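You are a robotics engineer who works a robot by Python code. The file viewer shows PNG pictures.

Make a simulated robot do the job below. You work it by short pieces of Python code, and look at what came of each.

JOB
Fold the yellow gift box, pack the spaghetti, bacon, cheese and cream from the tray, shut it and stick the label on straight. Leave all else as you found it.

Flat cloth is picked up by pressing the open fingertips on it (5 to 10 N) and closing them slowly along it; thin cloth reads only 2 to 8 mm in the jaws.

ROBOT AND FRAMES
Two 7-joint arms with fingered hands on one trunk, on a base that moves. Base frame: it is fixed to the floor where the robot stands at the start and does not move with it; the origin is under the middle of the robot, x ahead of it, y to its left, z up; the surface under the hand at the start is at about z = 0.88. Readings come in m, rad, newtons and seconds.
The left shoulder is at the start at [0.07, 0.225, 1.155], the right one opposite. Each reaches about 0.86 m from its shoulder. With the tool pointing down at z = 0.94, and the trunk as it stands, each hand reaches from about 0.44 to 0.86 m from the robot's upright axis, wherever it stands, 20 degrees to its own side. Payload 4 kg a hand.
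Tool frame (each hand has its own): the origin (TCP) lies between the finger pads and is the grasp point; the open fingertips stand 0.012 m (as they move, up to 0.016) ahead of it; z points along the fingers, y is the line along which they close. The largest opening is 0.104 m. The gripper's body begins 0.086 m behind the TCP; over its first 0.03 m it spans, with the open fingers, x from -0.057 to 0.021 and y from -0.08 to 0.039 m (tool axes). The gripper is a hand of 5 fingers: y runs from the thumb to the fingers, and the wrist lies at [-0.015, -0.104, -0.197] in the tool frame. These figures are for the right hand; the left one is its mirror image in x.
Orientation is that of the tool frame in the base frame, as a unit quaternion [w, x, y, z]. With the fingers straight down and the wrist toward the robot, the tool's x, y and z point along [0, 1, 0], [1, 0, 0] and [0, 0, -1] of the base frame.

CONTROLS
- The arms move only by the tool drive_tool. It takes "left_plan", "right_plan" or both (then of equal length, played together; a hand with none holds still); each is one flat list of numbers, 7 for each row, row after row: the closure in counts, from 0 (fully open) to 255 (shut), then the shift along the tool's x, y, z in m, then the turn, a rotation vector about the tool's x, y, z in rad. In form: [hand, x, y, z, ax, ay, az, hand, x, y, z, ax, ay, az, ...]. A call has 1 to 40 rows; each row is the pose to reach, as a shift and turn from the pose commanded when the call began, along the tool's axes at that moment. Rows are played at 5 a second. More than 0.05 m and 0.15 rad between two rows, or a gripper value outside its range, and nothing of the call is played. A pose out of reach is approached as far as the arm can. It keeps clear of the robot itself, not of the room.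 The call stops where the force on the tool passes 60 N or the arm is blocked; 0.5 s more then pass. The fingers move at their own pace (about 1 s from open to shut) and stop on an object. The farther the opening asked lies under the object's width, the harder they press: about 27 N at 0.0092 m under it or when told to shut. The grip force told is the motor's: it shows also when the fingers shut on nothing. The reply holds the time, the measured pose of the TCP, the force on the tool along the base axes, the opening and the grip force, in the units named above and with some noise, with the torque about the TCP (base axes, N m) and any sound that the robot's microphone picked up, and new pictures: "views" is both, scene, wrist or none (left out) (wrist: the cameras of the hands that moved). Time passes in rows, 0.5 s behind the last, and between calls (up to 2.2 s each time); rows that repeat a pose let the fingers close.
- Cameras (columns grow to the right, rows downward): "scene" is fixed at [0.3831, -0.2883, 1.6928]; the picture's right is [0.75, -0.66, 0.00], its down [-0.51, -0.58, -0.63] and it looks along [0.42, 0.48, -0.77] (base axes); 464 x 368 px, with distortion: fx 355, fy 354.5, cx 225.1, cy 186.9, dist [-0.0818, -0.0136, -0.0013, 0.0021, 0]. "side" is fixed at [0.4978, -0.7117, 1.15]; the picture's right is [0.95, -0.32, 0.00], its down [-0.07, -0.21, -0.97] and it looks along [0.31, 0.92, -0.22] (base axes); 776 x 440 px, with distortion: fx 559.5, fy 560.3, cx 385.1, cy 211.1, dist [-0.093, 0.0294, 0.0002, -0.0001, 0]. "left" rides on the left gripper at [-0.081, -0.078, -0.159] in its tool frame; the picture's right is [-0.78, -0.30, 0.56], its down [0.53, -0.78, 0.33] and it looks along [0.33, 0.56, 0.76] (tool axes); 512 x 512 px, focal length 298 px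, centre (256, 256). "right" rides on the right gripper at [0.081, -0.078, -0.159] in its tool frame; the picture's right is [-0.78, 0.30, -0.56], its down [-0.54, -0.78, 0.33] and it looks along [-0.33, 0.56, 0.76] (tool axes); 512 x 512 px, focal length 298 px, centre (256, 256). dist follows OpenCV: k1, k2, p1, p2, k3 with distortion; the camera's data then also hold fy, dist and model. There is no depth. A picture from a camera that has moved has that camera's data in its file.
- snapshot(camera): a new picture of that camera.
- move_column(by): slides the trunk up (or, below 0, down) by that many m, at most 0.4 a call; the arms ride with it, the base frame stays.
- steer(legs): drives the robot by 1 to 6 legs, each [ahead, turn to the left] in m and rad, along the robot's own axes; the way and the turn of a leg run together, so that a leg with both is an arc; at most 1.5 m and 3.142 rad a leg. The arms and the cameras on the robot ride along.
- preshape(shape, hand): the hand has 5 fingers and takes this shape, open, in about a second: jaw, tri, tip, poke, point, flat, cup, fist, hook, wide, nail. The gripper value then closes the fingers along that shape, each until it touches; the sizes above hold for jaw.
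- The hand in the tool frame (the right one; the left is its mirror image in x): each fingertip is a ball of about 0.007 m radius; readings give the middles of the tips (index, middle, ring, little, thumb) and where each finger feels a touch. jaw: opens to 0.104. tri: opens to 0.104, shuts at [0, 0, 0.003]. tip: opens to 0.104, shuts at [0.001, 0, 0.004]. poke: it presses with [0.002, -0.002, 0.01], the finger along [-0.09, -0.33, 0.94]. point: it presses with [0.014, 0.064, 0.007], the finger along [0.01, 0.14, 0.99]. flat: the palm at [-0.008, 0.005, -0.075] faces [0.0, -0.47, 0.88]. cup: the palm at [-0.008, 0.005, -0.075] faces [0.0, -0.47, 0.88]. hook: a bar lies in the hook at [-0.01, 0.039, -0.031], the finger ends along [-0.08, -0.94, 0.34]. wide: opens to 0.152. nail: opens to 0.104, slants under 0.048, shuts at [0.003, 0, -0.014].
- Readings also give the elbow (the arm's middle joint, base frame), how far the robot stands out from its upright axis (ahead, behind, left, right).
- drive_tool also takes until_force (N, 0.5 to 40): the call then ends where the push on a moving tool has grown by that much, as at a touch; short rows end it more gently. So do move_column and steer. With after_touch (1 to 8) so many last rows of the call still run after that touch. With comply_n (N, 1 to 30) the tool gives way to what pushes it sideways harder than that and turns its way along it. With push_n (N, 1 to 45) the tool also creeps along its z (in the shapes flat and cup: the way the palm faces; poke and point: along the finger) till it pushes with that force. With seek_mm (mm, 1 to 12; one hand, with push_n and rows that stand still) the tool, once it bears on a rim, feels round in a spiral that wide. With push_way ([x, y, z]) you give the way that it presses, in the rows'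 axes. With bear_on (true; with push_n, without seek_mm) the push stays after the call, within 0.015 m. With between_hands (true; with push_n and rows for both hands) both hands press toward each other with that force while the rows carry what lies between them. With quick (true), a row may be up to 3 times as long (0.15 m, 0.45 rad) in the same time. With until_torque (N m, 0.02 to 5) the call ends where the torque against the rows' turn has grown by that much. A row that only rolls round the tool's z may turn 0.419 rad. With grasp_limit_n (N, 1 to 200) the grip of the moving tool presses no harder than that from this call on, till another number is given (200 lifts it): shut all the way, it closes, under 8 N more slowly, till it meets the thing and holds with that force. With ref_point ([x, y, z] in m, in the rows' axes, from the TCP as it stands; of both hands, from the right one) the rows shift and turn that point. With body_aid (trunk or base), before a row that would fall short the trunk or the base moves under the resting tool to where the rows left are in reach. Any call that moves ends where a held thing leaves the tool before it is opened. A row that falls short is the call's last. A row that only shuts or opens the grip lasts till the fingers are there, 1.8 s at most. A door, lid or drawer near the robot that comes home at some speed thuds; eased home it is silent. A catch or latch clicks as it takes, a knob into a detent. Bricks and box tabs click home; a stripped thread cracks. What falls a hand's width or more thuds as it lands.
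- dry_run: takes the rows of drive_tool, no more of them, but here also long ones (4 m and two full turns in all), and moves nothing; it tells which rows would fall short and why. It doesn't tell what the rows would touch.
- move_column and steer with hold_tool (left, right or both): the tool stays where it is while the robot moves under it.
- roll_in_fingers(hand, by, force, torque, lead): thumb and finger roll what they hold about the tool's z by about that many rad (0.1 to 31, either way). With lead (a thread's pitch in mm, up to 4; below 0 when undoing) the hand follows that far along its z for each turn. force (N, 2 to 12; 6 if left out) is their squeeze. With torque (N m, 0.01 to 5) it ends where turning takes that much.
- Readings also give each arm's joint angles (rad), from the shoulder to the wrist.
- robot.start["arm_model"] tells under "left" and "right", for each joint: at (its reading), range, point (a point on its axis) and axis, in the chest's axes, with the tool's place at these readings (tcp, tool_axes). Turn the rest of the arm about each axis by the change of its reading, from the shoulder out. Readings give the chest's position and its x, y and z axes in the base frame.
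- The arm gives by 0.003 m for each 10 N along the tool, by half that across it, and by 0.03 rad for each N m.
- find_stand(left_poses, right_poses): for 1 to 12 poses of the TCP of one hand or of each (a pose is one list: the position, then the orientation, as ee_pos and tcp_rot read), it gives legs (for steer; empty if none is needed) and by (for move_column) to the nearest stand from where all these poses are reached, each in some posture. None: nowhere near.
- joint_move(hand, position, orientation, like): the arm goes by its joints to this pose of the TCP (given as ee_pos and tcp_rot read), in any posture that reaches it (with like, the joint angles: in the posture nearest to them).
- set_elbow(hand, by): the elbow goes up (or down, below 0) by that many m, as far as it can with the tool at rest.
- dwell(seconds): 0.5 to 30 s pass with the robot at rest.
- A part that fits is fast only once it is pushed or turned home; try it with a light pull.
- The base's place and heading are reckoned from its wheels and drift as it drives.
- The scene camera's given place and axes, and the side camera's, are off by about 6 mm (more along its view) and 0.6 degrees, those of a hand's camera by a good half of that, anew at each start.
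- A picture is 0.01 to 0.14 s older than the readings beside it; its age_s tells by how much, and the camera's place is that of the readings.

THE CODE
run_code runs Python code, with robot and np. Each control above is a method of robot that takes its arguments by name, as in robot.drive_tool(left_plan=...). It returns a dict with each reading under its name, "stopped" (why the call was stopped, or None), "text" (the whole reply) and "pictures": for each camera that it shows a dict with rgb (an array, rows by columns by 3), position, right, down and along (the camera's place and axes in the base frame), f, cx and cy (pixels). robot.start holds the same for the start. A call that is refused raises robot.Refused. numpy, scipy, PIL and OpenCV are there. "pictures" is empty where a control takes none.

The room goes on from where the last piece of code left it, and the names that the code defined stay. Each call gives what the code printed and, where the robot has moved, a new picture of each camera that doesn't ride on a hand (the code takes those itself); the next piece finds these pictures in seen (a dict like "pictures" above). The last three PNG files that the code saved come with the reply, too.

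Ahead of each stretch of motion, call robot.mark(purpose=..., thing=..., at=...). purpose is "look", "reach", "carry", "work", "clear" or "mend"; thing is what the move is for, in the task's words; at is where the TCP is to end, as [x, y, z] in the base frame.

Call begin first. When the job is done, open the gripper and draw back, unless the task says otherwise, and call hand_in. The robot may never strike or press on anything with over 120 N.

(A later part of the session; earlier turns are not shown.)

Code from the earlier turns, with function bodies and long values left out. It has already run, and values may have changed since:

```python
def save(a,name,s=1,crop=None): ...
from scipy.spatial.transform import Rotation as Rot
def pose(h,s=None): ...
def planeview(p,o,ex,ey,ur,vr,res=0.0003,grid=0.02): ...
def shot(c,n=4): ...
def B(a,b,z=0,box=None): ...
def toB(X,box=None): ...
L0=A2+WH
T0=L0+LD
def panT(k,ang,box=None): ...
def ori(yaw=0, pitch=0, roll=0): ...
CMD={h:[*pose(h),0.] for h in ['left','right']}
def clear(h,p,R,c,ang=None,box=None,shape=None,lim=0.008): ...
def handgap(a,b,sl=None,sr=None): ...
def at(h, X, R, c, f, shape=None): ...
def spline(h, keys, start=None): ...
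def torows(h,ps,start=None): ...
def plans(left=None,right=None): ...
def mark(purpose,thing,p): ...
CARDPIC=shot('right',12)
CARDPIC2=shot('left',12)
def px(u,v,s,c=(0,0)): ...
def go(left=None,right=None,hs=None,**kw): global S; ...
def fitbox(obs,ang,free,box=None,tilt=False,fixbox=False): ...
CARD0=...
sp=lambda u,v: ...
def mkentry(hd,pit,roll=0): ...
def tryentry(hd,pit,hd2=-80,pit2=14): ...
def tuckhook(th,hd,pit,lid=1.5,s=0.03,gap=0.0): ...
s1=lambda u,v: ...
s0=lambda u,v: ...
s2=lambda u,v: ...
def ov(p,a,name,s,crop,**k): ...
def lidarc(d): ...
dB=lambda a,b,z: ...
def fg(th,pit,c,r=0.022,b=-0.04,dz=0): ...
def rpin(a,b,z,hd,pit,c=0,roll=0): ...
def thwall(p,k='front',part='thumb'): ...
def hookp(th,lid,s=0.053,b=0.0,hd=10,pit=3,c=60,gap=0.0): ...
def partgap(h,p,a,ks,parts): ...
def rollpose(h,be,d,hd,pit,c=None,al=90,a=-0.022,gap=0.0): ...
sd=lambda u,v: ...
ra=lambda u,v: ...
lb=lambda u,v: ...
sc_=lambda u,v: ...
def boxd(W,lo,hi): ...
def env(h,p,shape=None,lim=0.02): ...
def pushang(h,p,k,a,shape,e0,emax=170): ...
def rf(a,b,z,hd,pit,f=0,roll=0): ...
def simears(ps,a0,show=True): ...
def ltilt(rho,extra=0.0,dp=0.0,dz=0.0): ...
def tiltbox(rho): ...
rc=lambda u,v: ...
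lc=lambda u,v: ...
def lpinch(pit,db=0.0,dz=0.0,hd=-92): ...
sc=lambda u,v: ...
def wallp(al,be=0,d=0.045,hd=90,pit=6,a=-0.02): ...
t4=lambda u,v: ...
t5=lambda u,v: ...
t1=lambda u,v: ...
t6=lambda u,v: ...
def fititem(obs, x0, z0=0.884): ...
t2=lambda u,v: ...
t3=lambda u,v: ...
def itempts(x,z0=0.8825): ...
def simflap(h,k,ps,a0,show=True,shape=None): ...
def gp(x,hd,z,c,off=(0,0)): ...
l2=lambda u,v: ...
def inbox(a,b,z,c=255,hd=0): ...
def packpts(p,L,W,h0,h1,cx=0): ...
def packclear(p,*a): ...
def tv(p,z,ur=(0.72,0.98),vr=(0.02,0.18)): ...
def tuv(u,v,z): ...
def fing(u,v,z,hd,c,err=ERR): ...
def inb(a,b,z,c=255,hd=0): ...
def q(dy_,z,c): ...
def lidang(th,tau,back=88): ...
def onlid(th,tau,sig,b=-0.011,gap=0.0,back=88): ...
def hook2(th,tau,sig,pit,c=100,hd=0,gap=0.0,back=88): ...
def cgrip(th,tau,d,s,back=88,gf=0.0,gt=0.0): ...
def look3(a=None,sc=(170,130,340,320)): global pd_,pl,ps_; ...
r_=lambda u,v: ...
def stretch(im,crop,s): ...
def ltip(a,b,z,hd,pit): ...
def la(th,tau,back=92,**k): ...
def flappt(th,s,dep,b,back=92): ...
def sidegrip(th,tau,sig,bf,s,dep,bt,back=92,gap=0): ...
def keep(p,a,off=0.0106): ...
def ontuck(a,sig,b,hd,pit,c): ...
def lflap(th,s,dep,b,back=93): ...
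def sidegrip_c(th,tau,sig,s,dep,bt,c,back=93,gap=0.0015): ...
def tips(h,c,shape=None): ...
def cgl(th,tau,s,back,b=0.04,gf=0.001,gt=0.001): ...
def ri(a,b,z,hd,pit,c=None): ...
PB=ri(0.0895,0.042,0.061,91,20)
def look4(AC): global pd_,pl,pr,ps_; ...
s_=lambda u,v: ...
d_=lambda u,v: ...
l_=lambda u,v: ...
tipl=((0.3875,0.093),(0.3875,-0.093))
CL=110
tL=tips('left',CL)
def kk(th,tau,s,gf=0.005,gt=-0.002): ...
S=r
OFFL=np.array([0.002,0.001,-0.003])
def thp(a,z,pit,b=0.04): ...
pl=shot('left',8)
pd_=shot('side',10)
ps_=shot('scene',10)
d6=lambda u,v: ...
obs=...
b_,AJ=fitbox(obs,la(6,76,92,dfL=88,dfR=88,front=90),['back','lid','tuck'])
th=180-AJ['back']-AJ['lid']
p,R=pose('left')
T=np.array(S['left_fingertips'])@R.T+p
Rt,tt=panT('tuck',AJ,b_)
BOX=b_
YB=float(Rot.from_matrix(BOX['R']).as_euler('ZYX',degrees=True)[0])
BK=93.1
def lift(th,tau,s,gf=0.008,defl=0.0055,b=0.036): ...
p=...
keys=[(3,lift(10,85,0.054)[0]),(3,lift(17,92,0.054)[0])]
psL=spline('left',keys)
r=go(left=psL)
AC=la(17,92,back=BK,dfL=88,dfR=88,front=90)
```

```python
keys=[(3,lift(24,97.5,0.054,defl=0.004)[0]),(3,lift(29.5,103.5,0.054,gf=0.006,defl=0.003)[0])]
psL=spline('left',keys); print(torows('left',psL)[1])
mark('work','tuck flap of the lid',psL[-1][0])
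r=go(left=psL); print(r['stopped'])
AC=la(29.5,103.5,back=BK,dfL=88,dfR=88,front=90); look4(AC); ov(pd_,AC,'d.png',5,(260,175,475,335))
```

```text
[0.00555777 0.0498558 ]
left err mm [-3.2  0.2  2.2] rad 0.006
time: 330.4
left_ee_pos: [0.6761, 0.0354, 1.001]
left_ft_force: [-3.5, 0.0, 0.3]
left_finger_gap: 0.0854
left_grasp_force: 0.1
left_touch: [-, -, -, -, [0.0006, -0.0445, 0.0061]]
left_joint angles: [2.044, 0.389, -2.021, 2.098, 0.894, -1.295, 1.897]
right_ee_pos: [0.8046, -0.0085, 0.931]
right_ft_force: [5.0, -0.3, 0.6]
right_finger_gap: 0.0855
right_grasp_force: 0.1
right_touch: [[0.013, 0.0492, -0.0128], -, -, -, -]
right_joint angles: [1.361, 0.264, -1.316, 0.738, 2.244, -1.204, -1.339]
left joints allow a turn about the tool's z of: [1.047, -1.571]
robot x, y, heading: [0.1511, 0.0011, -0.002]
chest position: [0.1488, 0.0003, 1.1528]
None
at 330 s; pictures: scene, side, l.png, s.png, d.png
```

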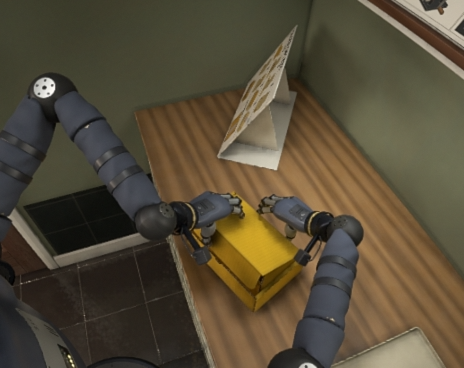

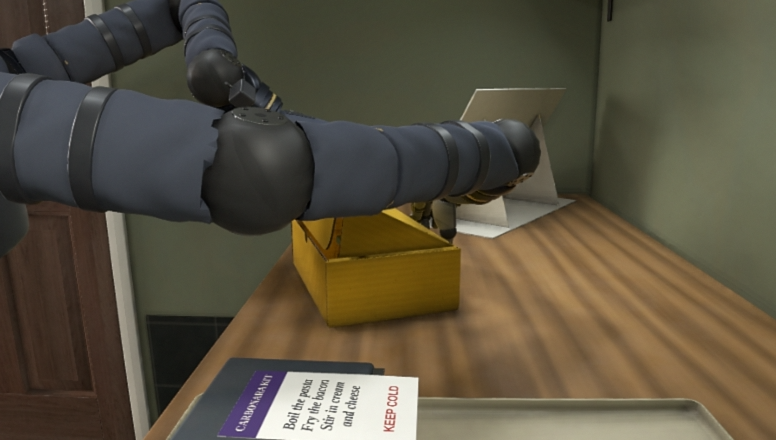

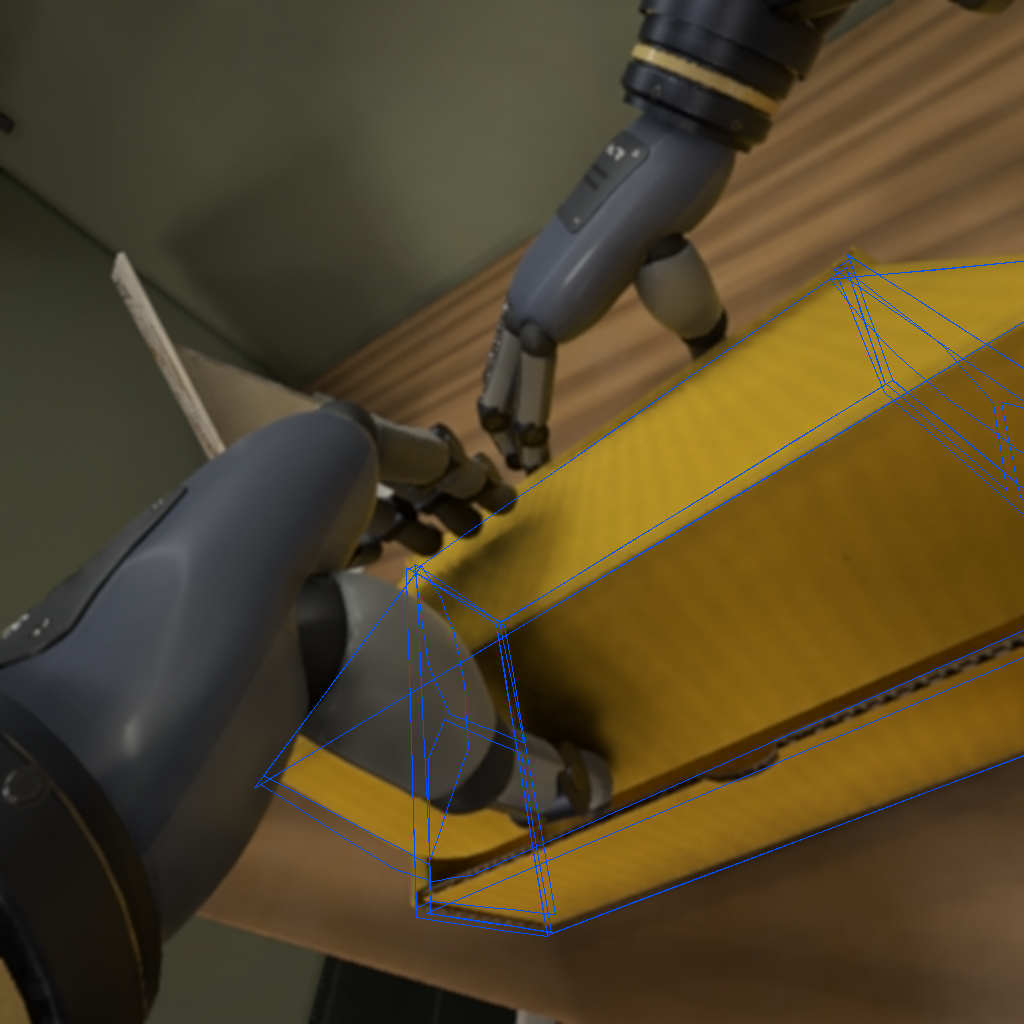

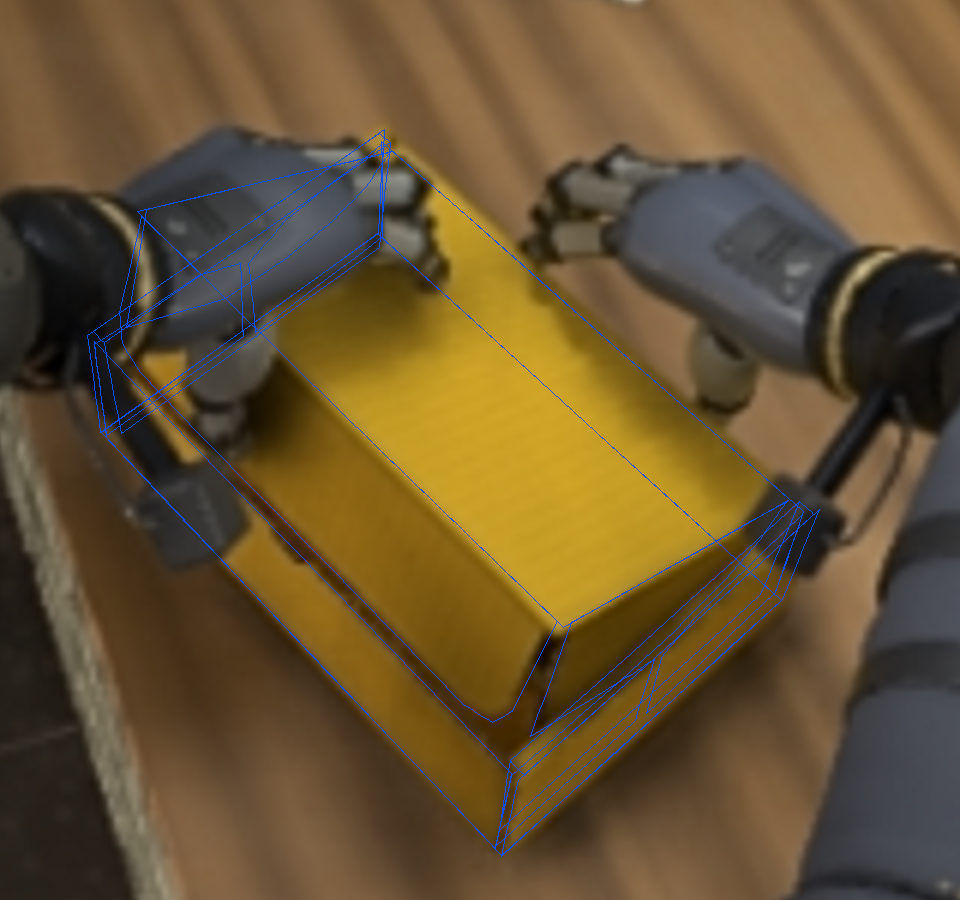

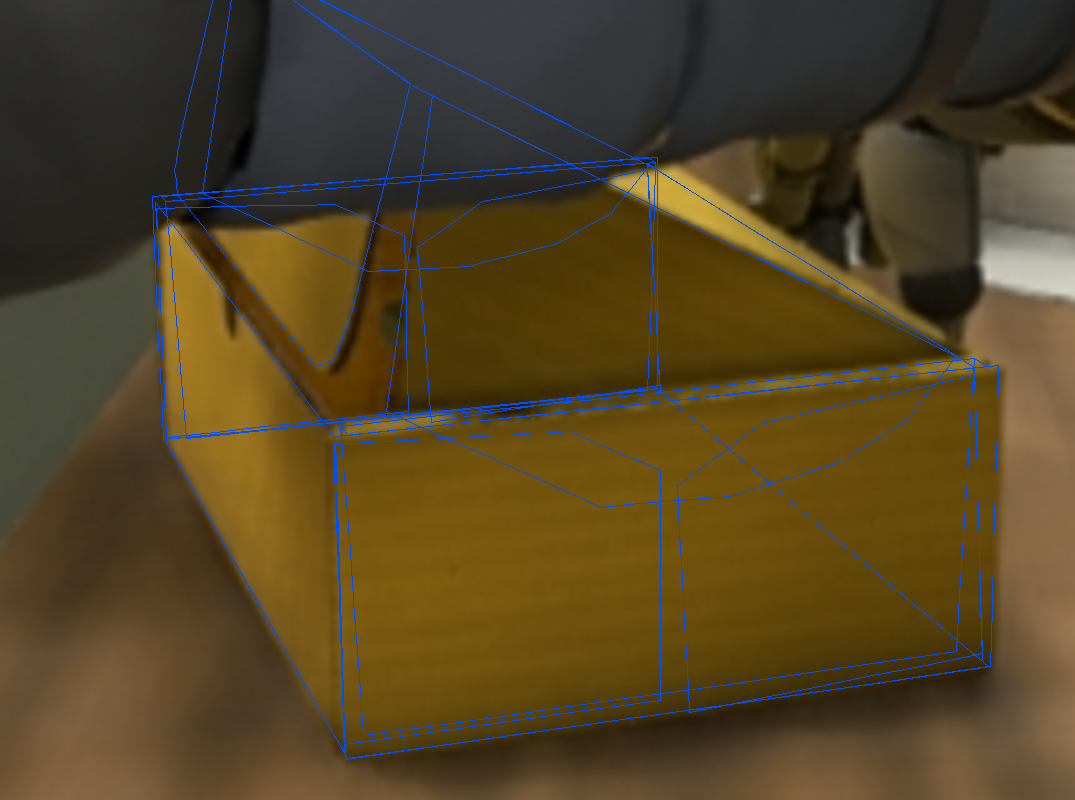

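```python
keys=[(2,lift(28.7,107,0.054,gf=0.004,defl=0.0025)[0]),(3,lift(24.5,107,0.053,gf=0.002,defl=0.0025)[0])]
psL=spline('left',keys); print(torows('left',psL)[1],[handgap(p,PB)[0] for p in psL]); print([np.round(toB(p[0]-OFFL+p[1]@tL[4])[[0,2]],4).tolist() for p in psL])
mark('work','tuck flap of the lid',psL[-1][0])
r=go(left=psL); print(r['stopped'])
AC=la(24.5,107,back=BK,dfL=88,dfR=88,front=89.5); look4(AC); ov(pd_,AC,'d.png',5,(260,175,475,335))
```

```text
[0.00348424 0.01504088] [np.float64(0.052), np.float64(0.05), np.float64(0.05), np.float64(0.05), np.float64(0.051)]
[[-0.0754, 0.1036], [-0.0744, 0.1013], [-0.0746, 0.0978], [-0.0751, 0.0937], [-0.0756, 0.091]]
left err mm [-1.  -0.4  1.4] rad 0.003
time: 331.9
left_ee_pos: [0.6792, 0.0348, 0.987]
left_ft_force: [-2.9, -0.7, 1.6]
left_finger_gap: 0.0877
left_grasp_force: 0.1
left_touch: [-, -, -, -, [0.0001, -0.046, 0.0051]]
left_joint angles: [2.011, 0.38, -2.039, 2.101, 0.838, -1.307, 1.932]
right_ee_pos: [0.8049, -0.0087, 0.9305]
right_ft_force: [5.8, 0.1, 0.4]
right_finger_gap: 0.0835
right_grasp_force: 0.1
right_touch: [[0.0133, 0.049, -0.0137], -, -, -, -]
right_joint angles: [1.361, 0.264, -1.316, 0.738, 2.244, -1.204, -1.339]
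left joints allow a turn about the tool's z of: [1.047, -1.571]
robot x, y, heading: [0.1511, 0.0011, -0.002]
chest position: [0.1491, 0.0001, 1.1528]
None
at 332 s; pictures: scene, side, l.png, s.png, d.png
```

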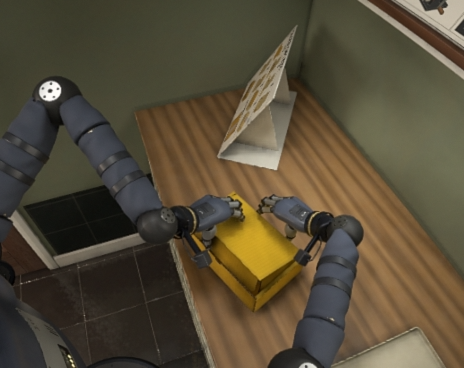

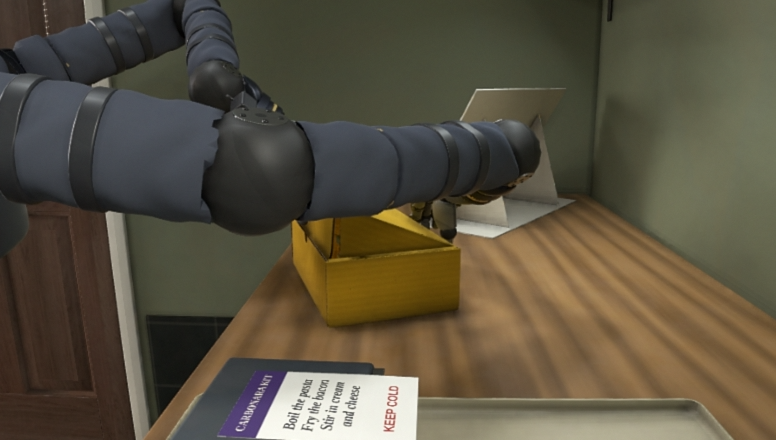

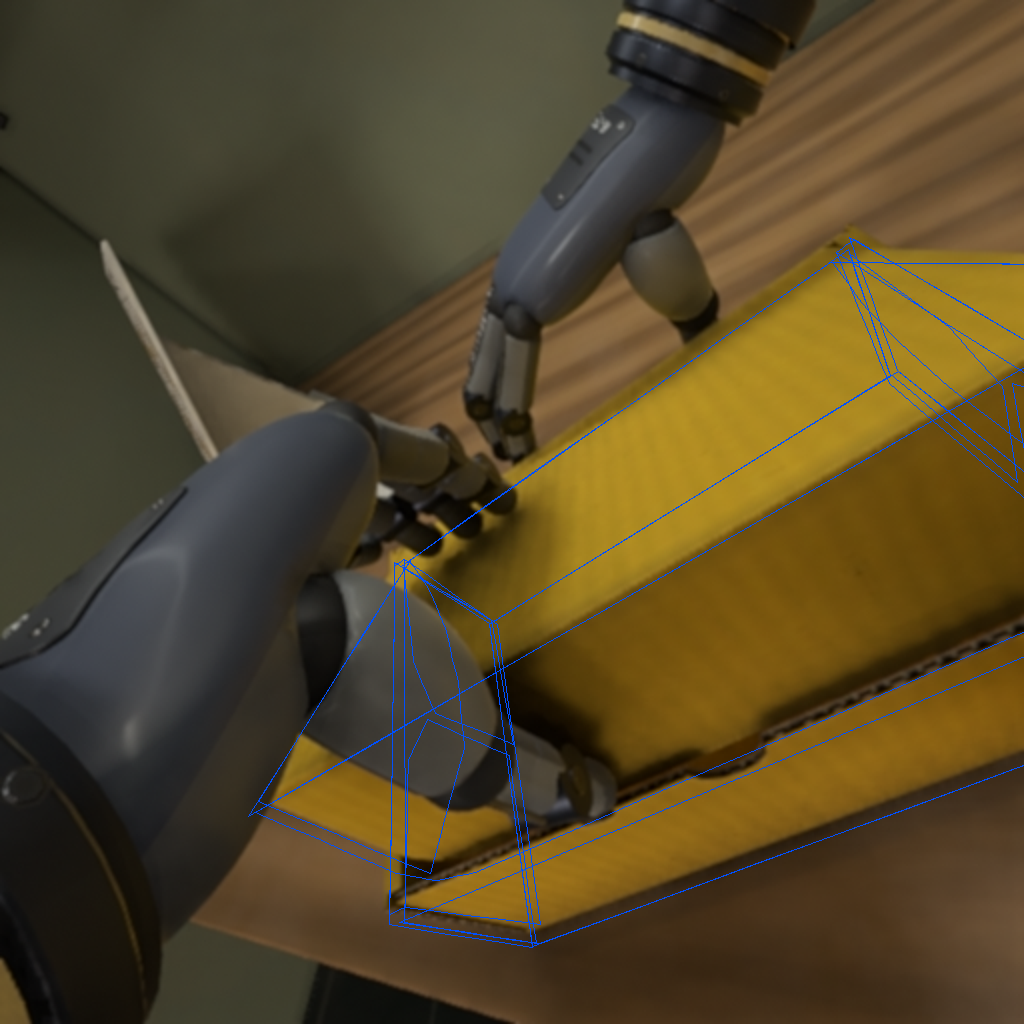

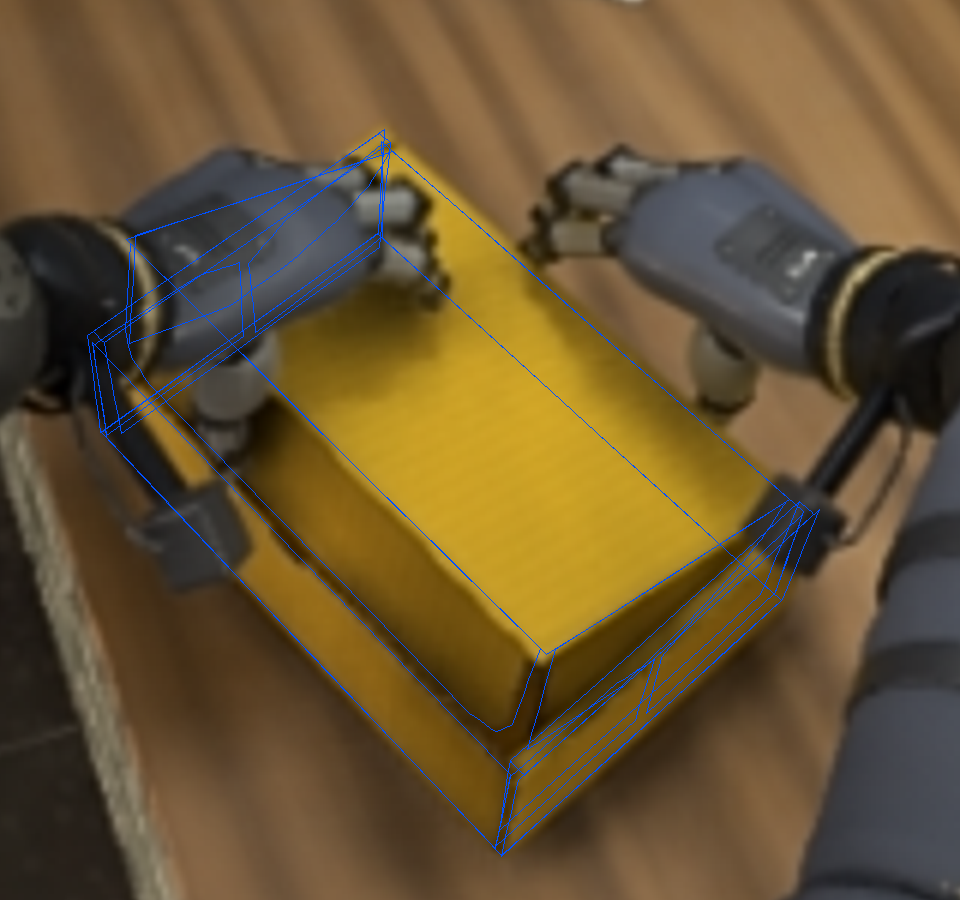

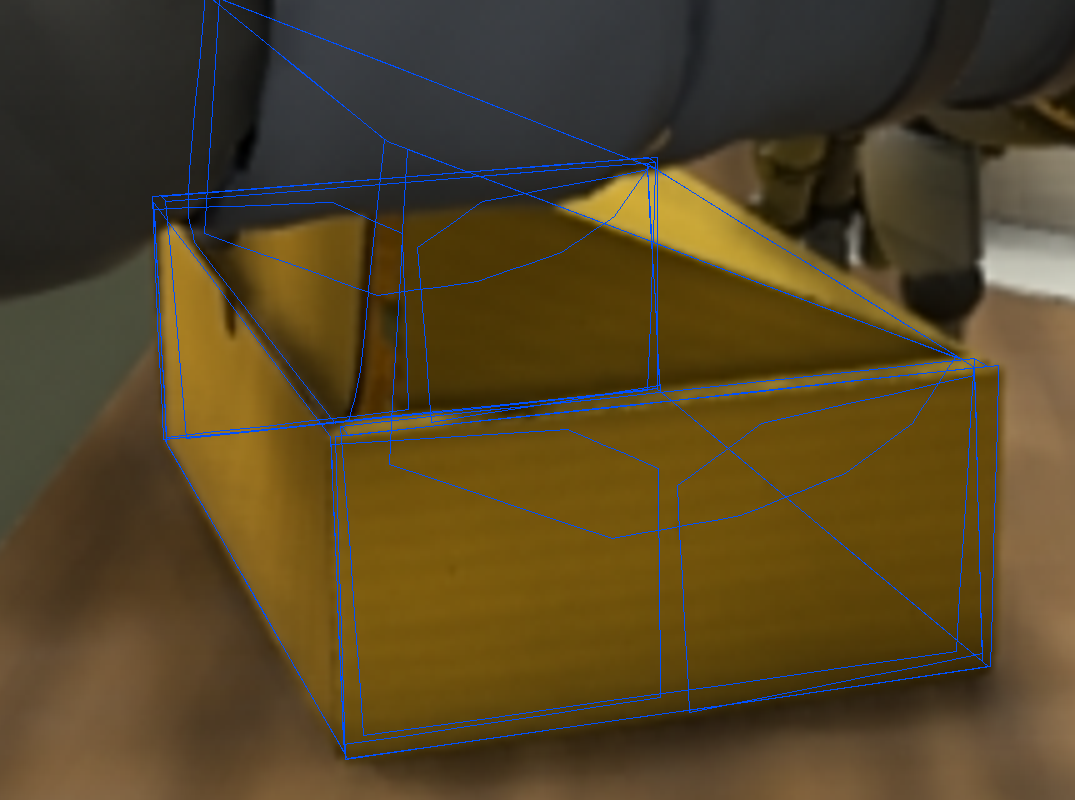

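```python
p0,R0,_=CMD['left']; F0=toB(p0-OFFL+R0@tL[1]); print(np.round(F0,4))
def press(th,c,pit,r_=0.064,sink=0.0):
    X=toB(onlid(th,90,r_-0.157,F0[1],0.0005-sink,BK)); p=at('left',B(*X),ori(YB,pit),c,1); return (p[0]+OFFL+[-0.001,0,0.001],p[1],c)
ks=[(2,press(21.5,110,12.5,0.066,0.001)),(3,press(15,80,5.5,0.066,0.003)),(3,press(7,62,2,0.066,0.003))]
psL=spline('left',ks)
for p in psL: print(round(p[2]),np.round(toB(p[0]-OFFL+p[1]@tips('left',p[2])[4])[[0,2]],4),np.round(toB(p[0]-OFFL+p[1]@tips('left',p[2])[1])[[0,2]],4),handgap(p,PB)[0])
q0=CMD['right']; psR=[q0,q0]+spline('right',[(4,(q0[0]+dB(0.012,0,0.0),q0[1],q0[2]))])
```

```text
[0.0213 0.047  0.1163]
110 [-0.0773  0.0902] [0.0201 0.1135] 0.052
110 [-0.0802  0.0897] [0.0179 0.1096] 0.053
104 [-0.0863  0.0902] [0.0161 0.1067] 0.055
91 [-0.0955  0.0911] [0.015  0.1039] 0.056
80 [-0.1032  0.0916] [0.0142 0.1009] 0.057
72 [-0.1094  0.0914] [0.0126 0.0979] 0.059
66 [-0.1142  0.0904] [0.0119 0.0943] 0.059
62 [-0.1166  0.0894] [0.0116 0.092 ] 0.06
at 332 s; pictures: none, as the robot has not moved
```

```python
mark('work','lid of the yellow gift box',psL[-1][0])
r=go(left=psL,right=psR); print(r['stopped'],[l for l in r['text'].split('\n') if 'heard' in l])
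AC=la(7,92,back=BK,dfL=88,dfR=88,front=87); look4(AC); ov(pd_,AC,'d.png',5,(260,175,475,335))
```

```text
left err mm [-1.1 -0.3  3.8] rad 0.015
right err mm [-0.6  0.1 -0.6] rad 0.002
time: 333.9
left_ee_pos: [0.6551, 0.0354, 0.9737]
left_ft_force: [0.3, -0.7, 3.7]
left_finger_gap: 0.1158
left_grasp_force: 0.0
left_touch: [[-0.0064, 0.0638, 0.0048], [0.0096, 0.0706, 0.0072], -, -, -]
left_joint angles: [2.012, 0.401, -1.998, 2.044, 1.1, -1.232, 1.777]
right_ee_pos: [0.8137, -0.0077, 0.929]
right_ft_force: [-0.3, 1.3, 0.0]
right_finger_gap: 0.0836
right_grasp_force: 0.1
right_joint angles: [1.374, 0.202, -1.306, 0.613, 2.248, -1.255, -1.395]
left joints allow a turn about the tool's z of: [4.014, -1.745]
right joints allow a turn about the tool's z of: [0.873, -0.175]
robot x, y, heading: [0.1511, 0.0011, -0.002]
chest position: [0.1484, -0.0002, 1.1523]
None []
at 334 s; pictures: scene, side, l.png, s.png, d.png
```

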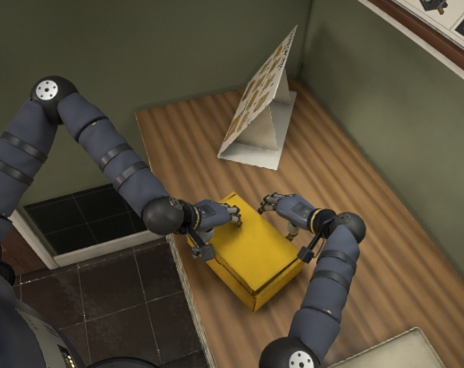

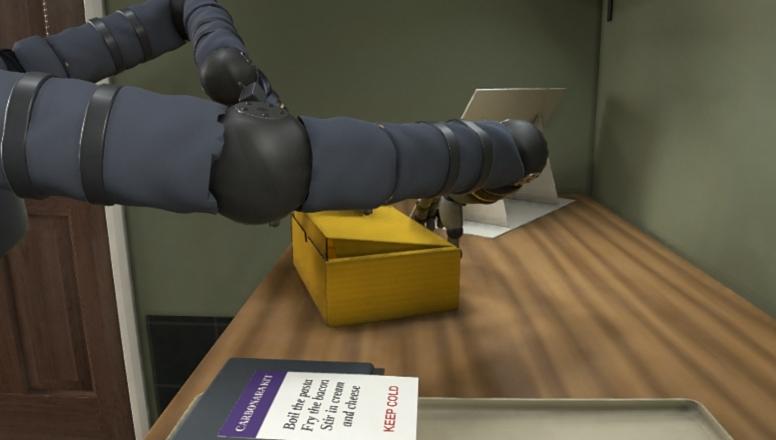

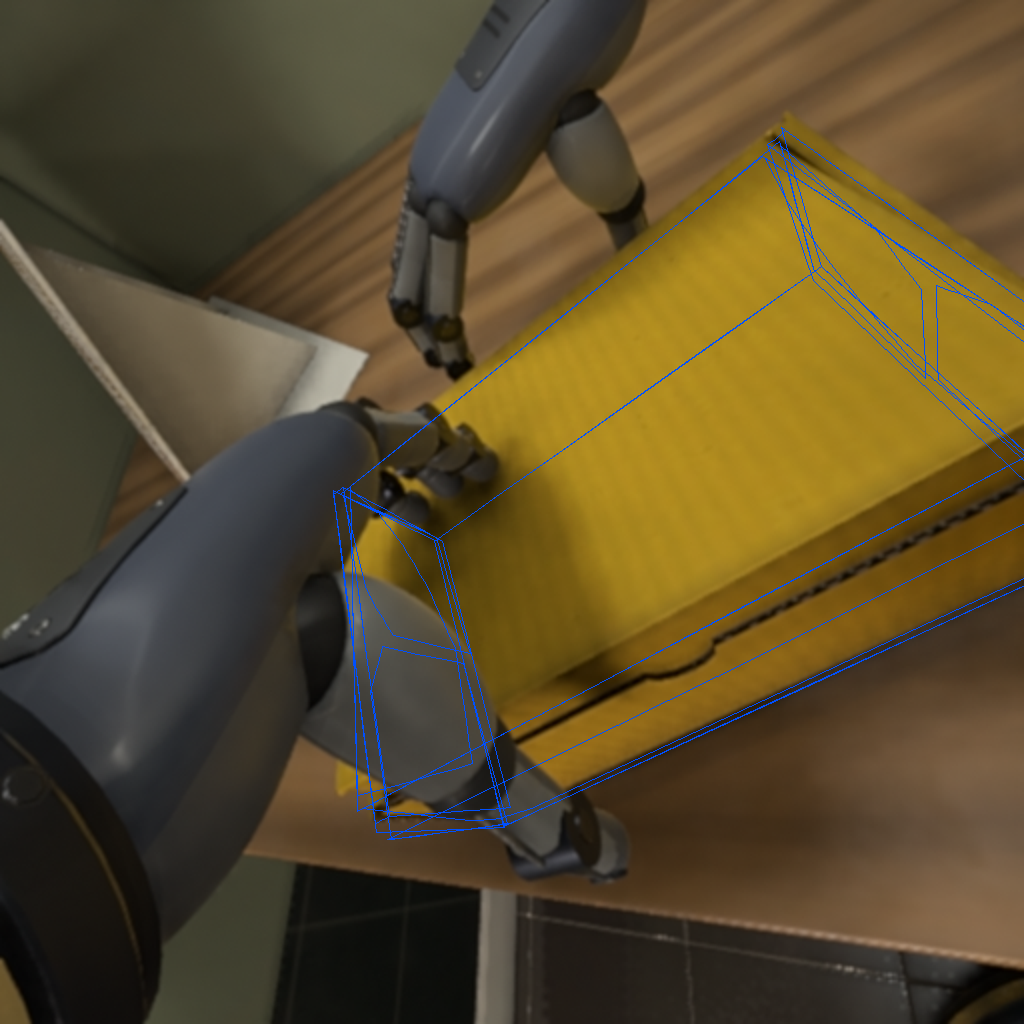

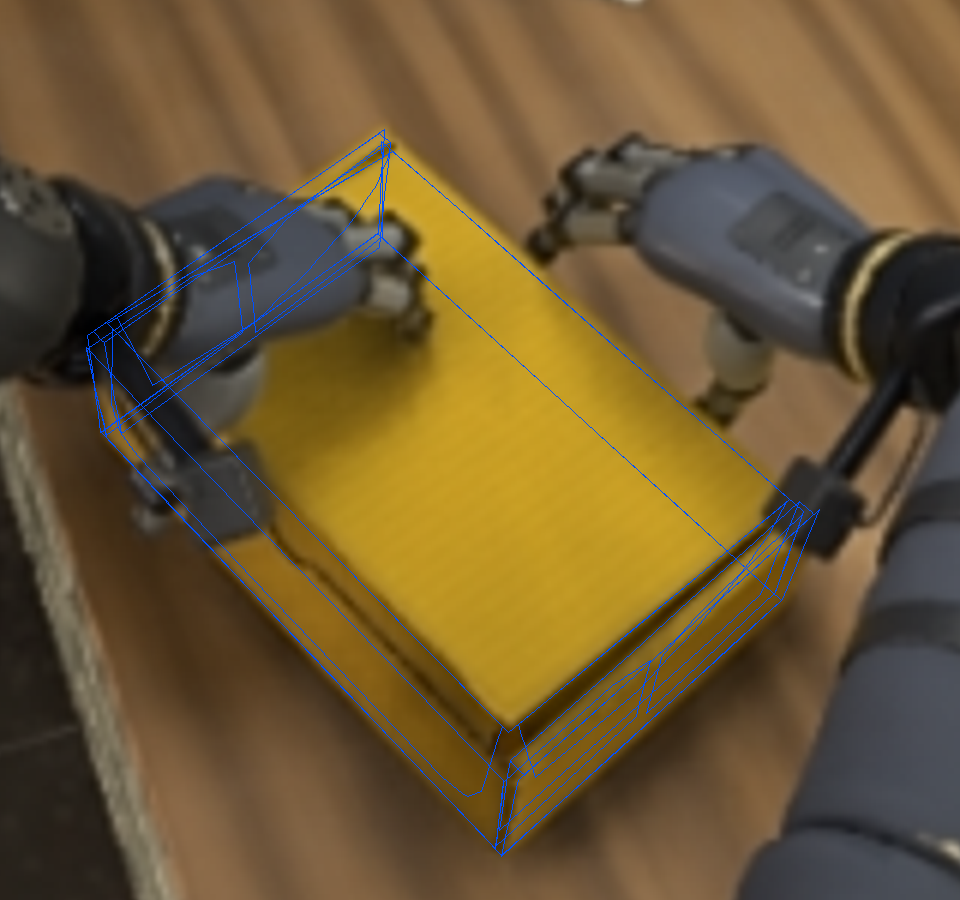

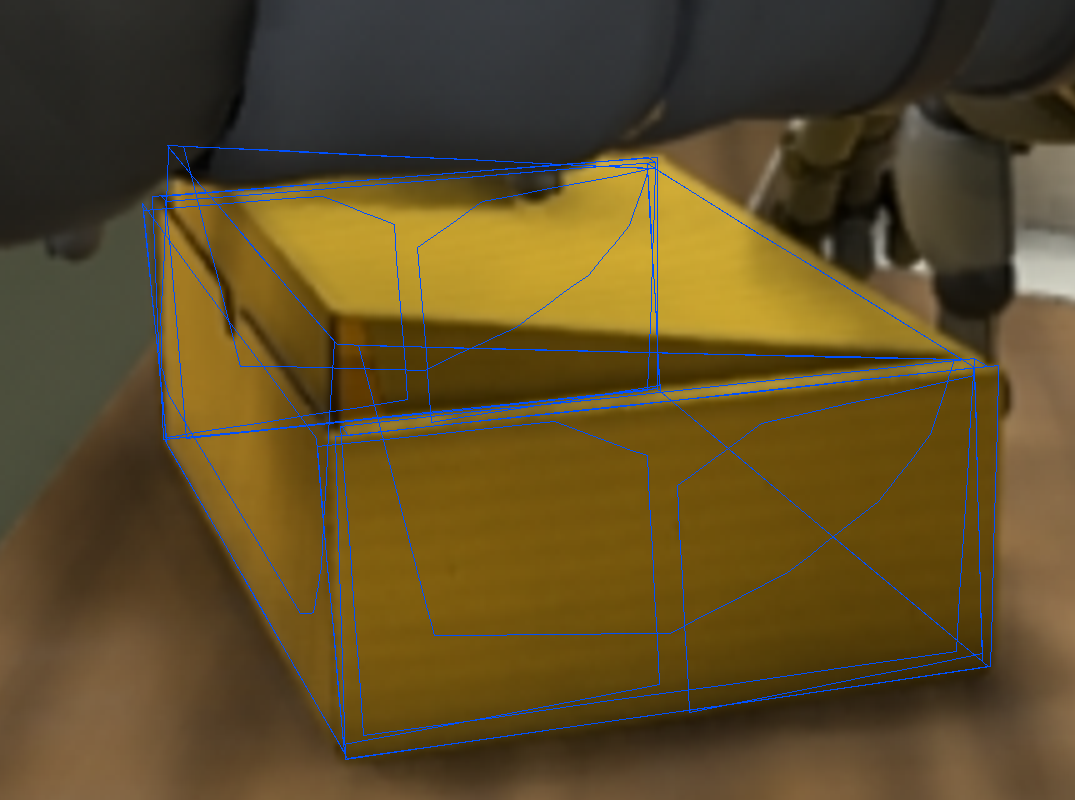

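```python
p0,R0,c0=CMD['left']; pt=p0+[-0.001,0,-0.0165]
mark('work','lid of the yellow gift box',pt)
r=go(left=spline('left',[(5,(pt,R0,c0))]),until_force=9); print(r['stopped'],[l for l in r['text'].split('\n') if 'heard' in l])
AC=la(0,90,back=BK,dfL=88,dfR=88,front=89.5); look4(AC); save(pd_['rgb'],'d.png',5,(260,175,475,335)); save(pl['rgb'],'l.png',2)
```

```text
left err mm [ 0.3 -0.2  9. ] rad 0.029
time: 335.4
left_ee_pos: [0.6555, 0.0355, 0.9624]
left_ft_force: [0.6, 0.7, 8.8]
left_finger_gap: 0.1134
left_grasp_force: 0.1
left_touch: [-, [0.009, 0.0689, 0.0083], -, -, -]
left_joint angles: [1.984, 0.393, -2.012, 2.051, 1.049, -1.237, 1.81]
right_ee_pos: [0.8132, -0.0075, 0.9292]
right_ft_force: [-0.1, -0.5, 0.7]
right_finger_gap: 0.0836
right_grasp_force: 0.0
right_joint angles: [1.374, 0.202, -1.306, 0.613, 2.248, -1.255, -1.395]
left joints allow a turn about the tool's z of: [0.873, -1.745]
robot x, y, heading: [0.1511, 0.0011, -0.002]
chest position: [0.1478, 0.0016, 1.1535]
None []
at 335 s; pictures: scene, side, s.png, d.png, l.png
```

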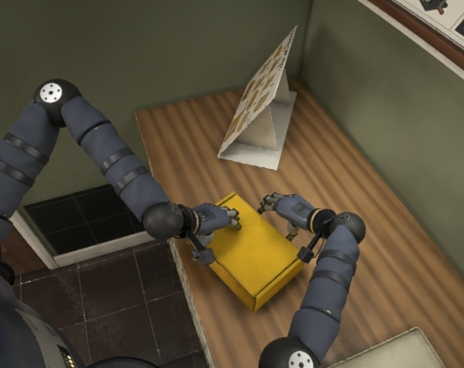

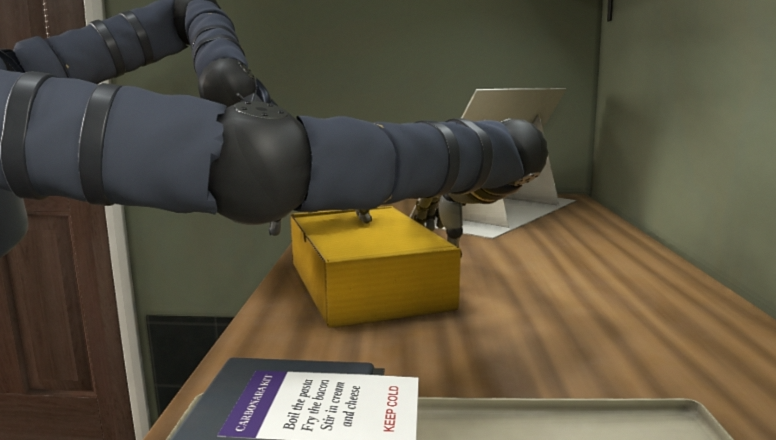

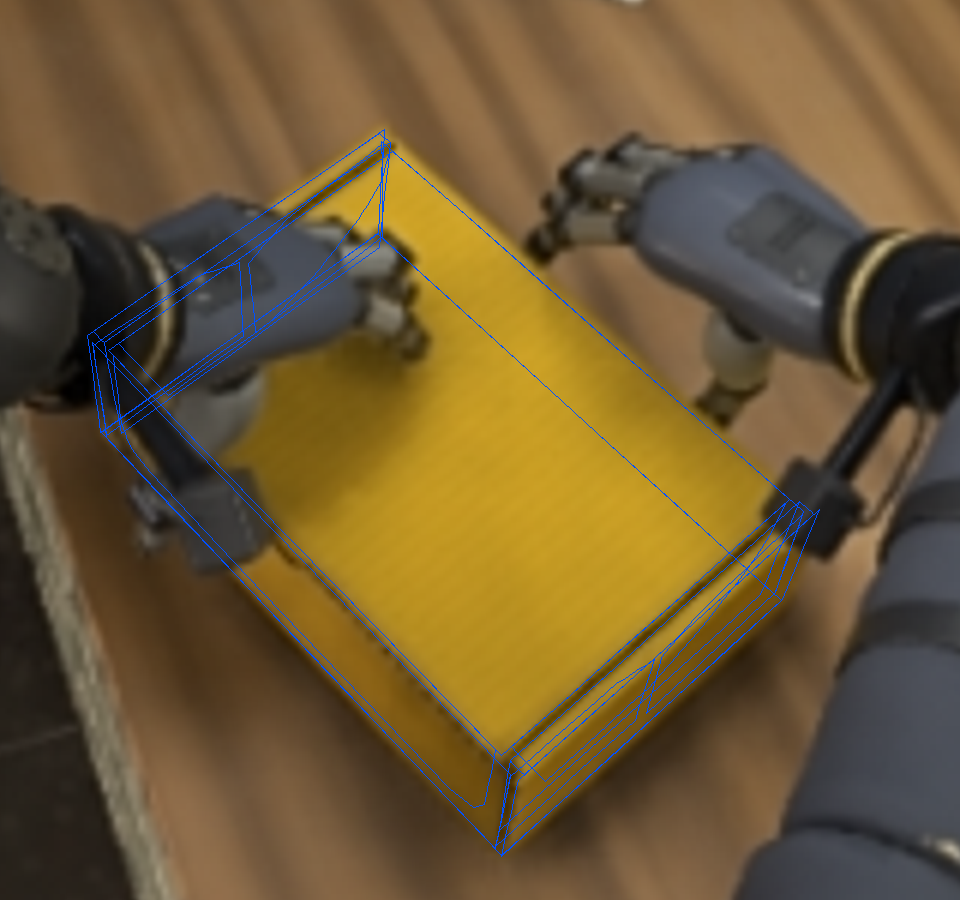

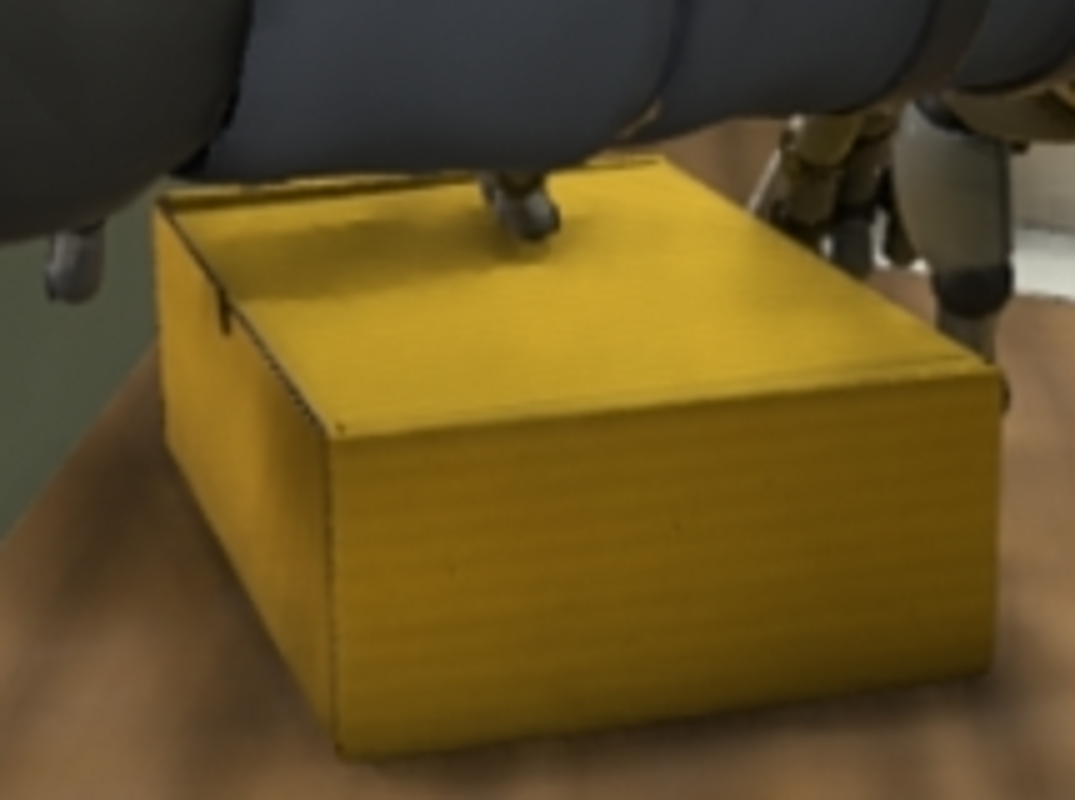

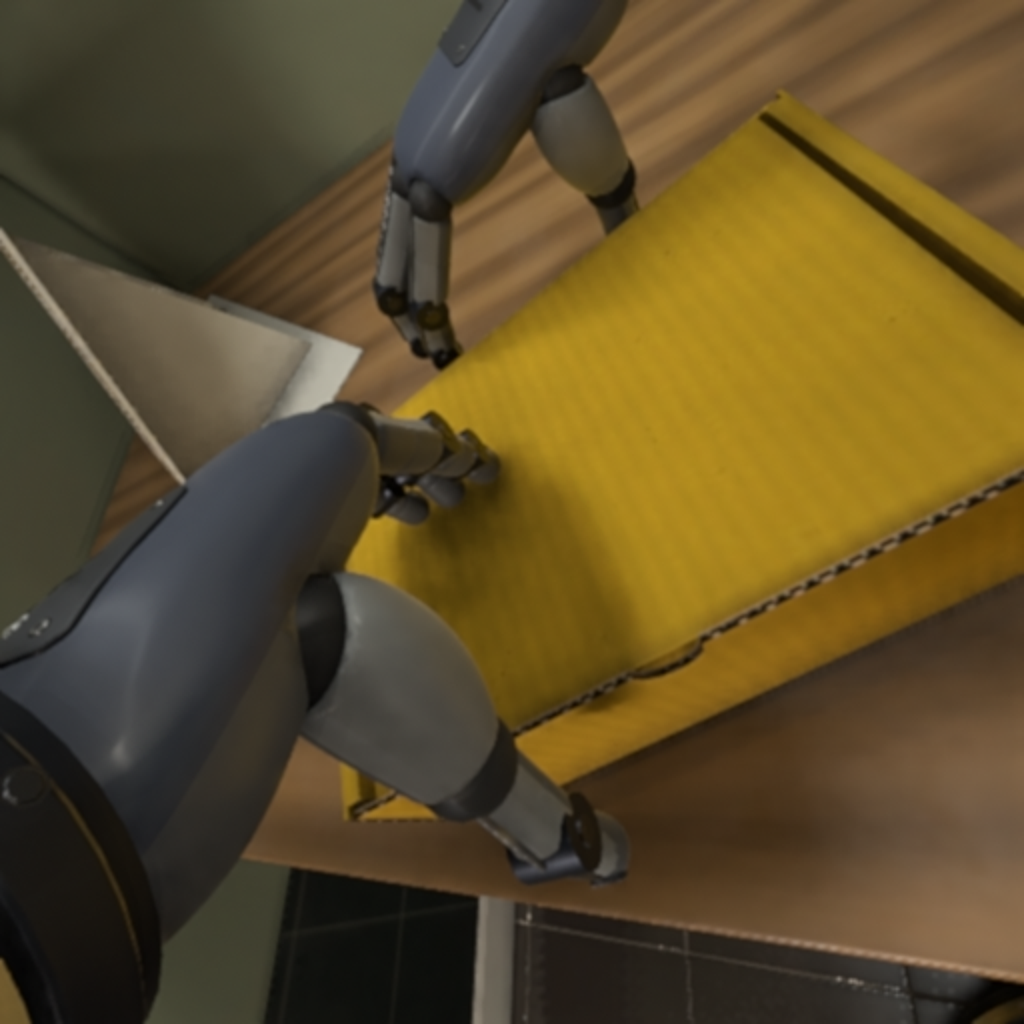

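```python
print(CARD0)
def cardview(p,C,res=0.0003):
    bl,br,tl,tr=[np.array(C[k]) for k in ('bl','br','tl','tr')]
    ex=(tr-tl)/np.linalg.norm(tr-tl); ey=(bl-tl); ey=ey-ex*(ey@ex); ey/=np.linalg.norm(ey)
    return planeview(p,tl,ex,ey,(0.18,0.44),(0.09,0.31),res=res,grid=0)
try:
    save(cardview(CARDPIC,CARD0,0.00022),'a.png',1); save(cardview(CARDPIC2,CARD0,0.00022),'b.png',1)
except Exception as e: print(e)
```

```text
{'tl': array([1.34580907, 0.43964894, 1.14565979]), 'tr': array([1.19746842, 0.05113798, 1.14501103]), 'br': array([1.05983664, 0.10344096, 0.88524587]), 'bl': array([1.21030967, 0.49440879, 0.88541525]), 'fr': array([1.23548793, 0.03605428, 0.88361367])}
at 335 s; pictures: a.png, b.png
```

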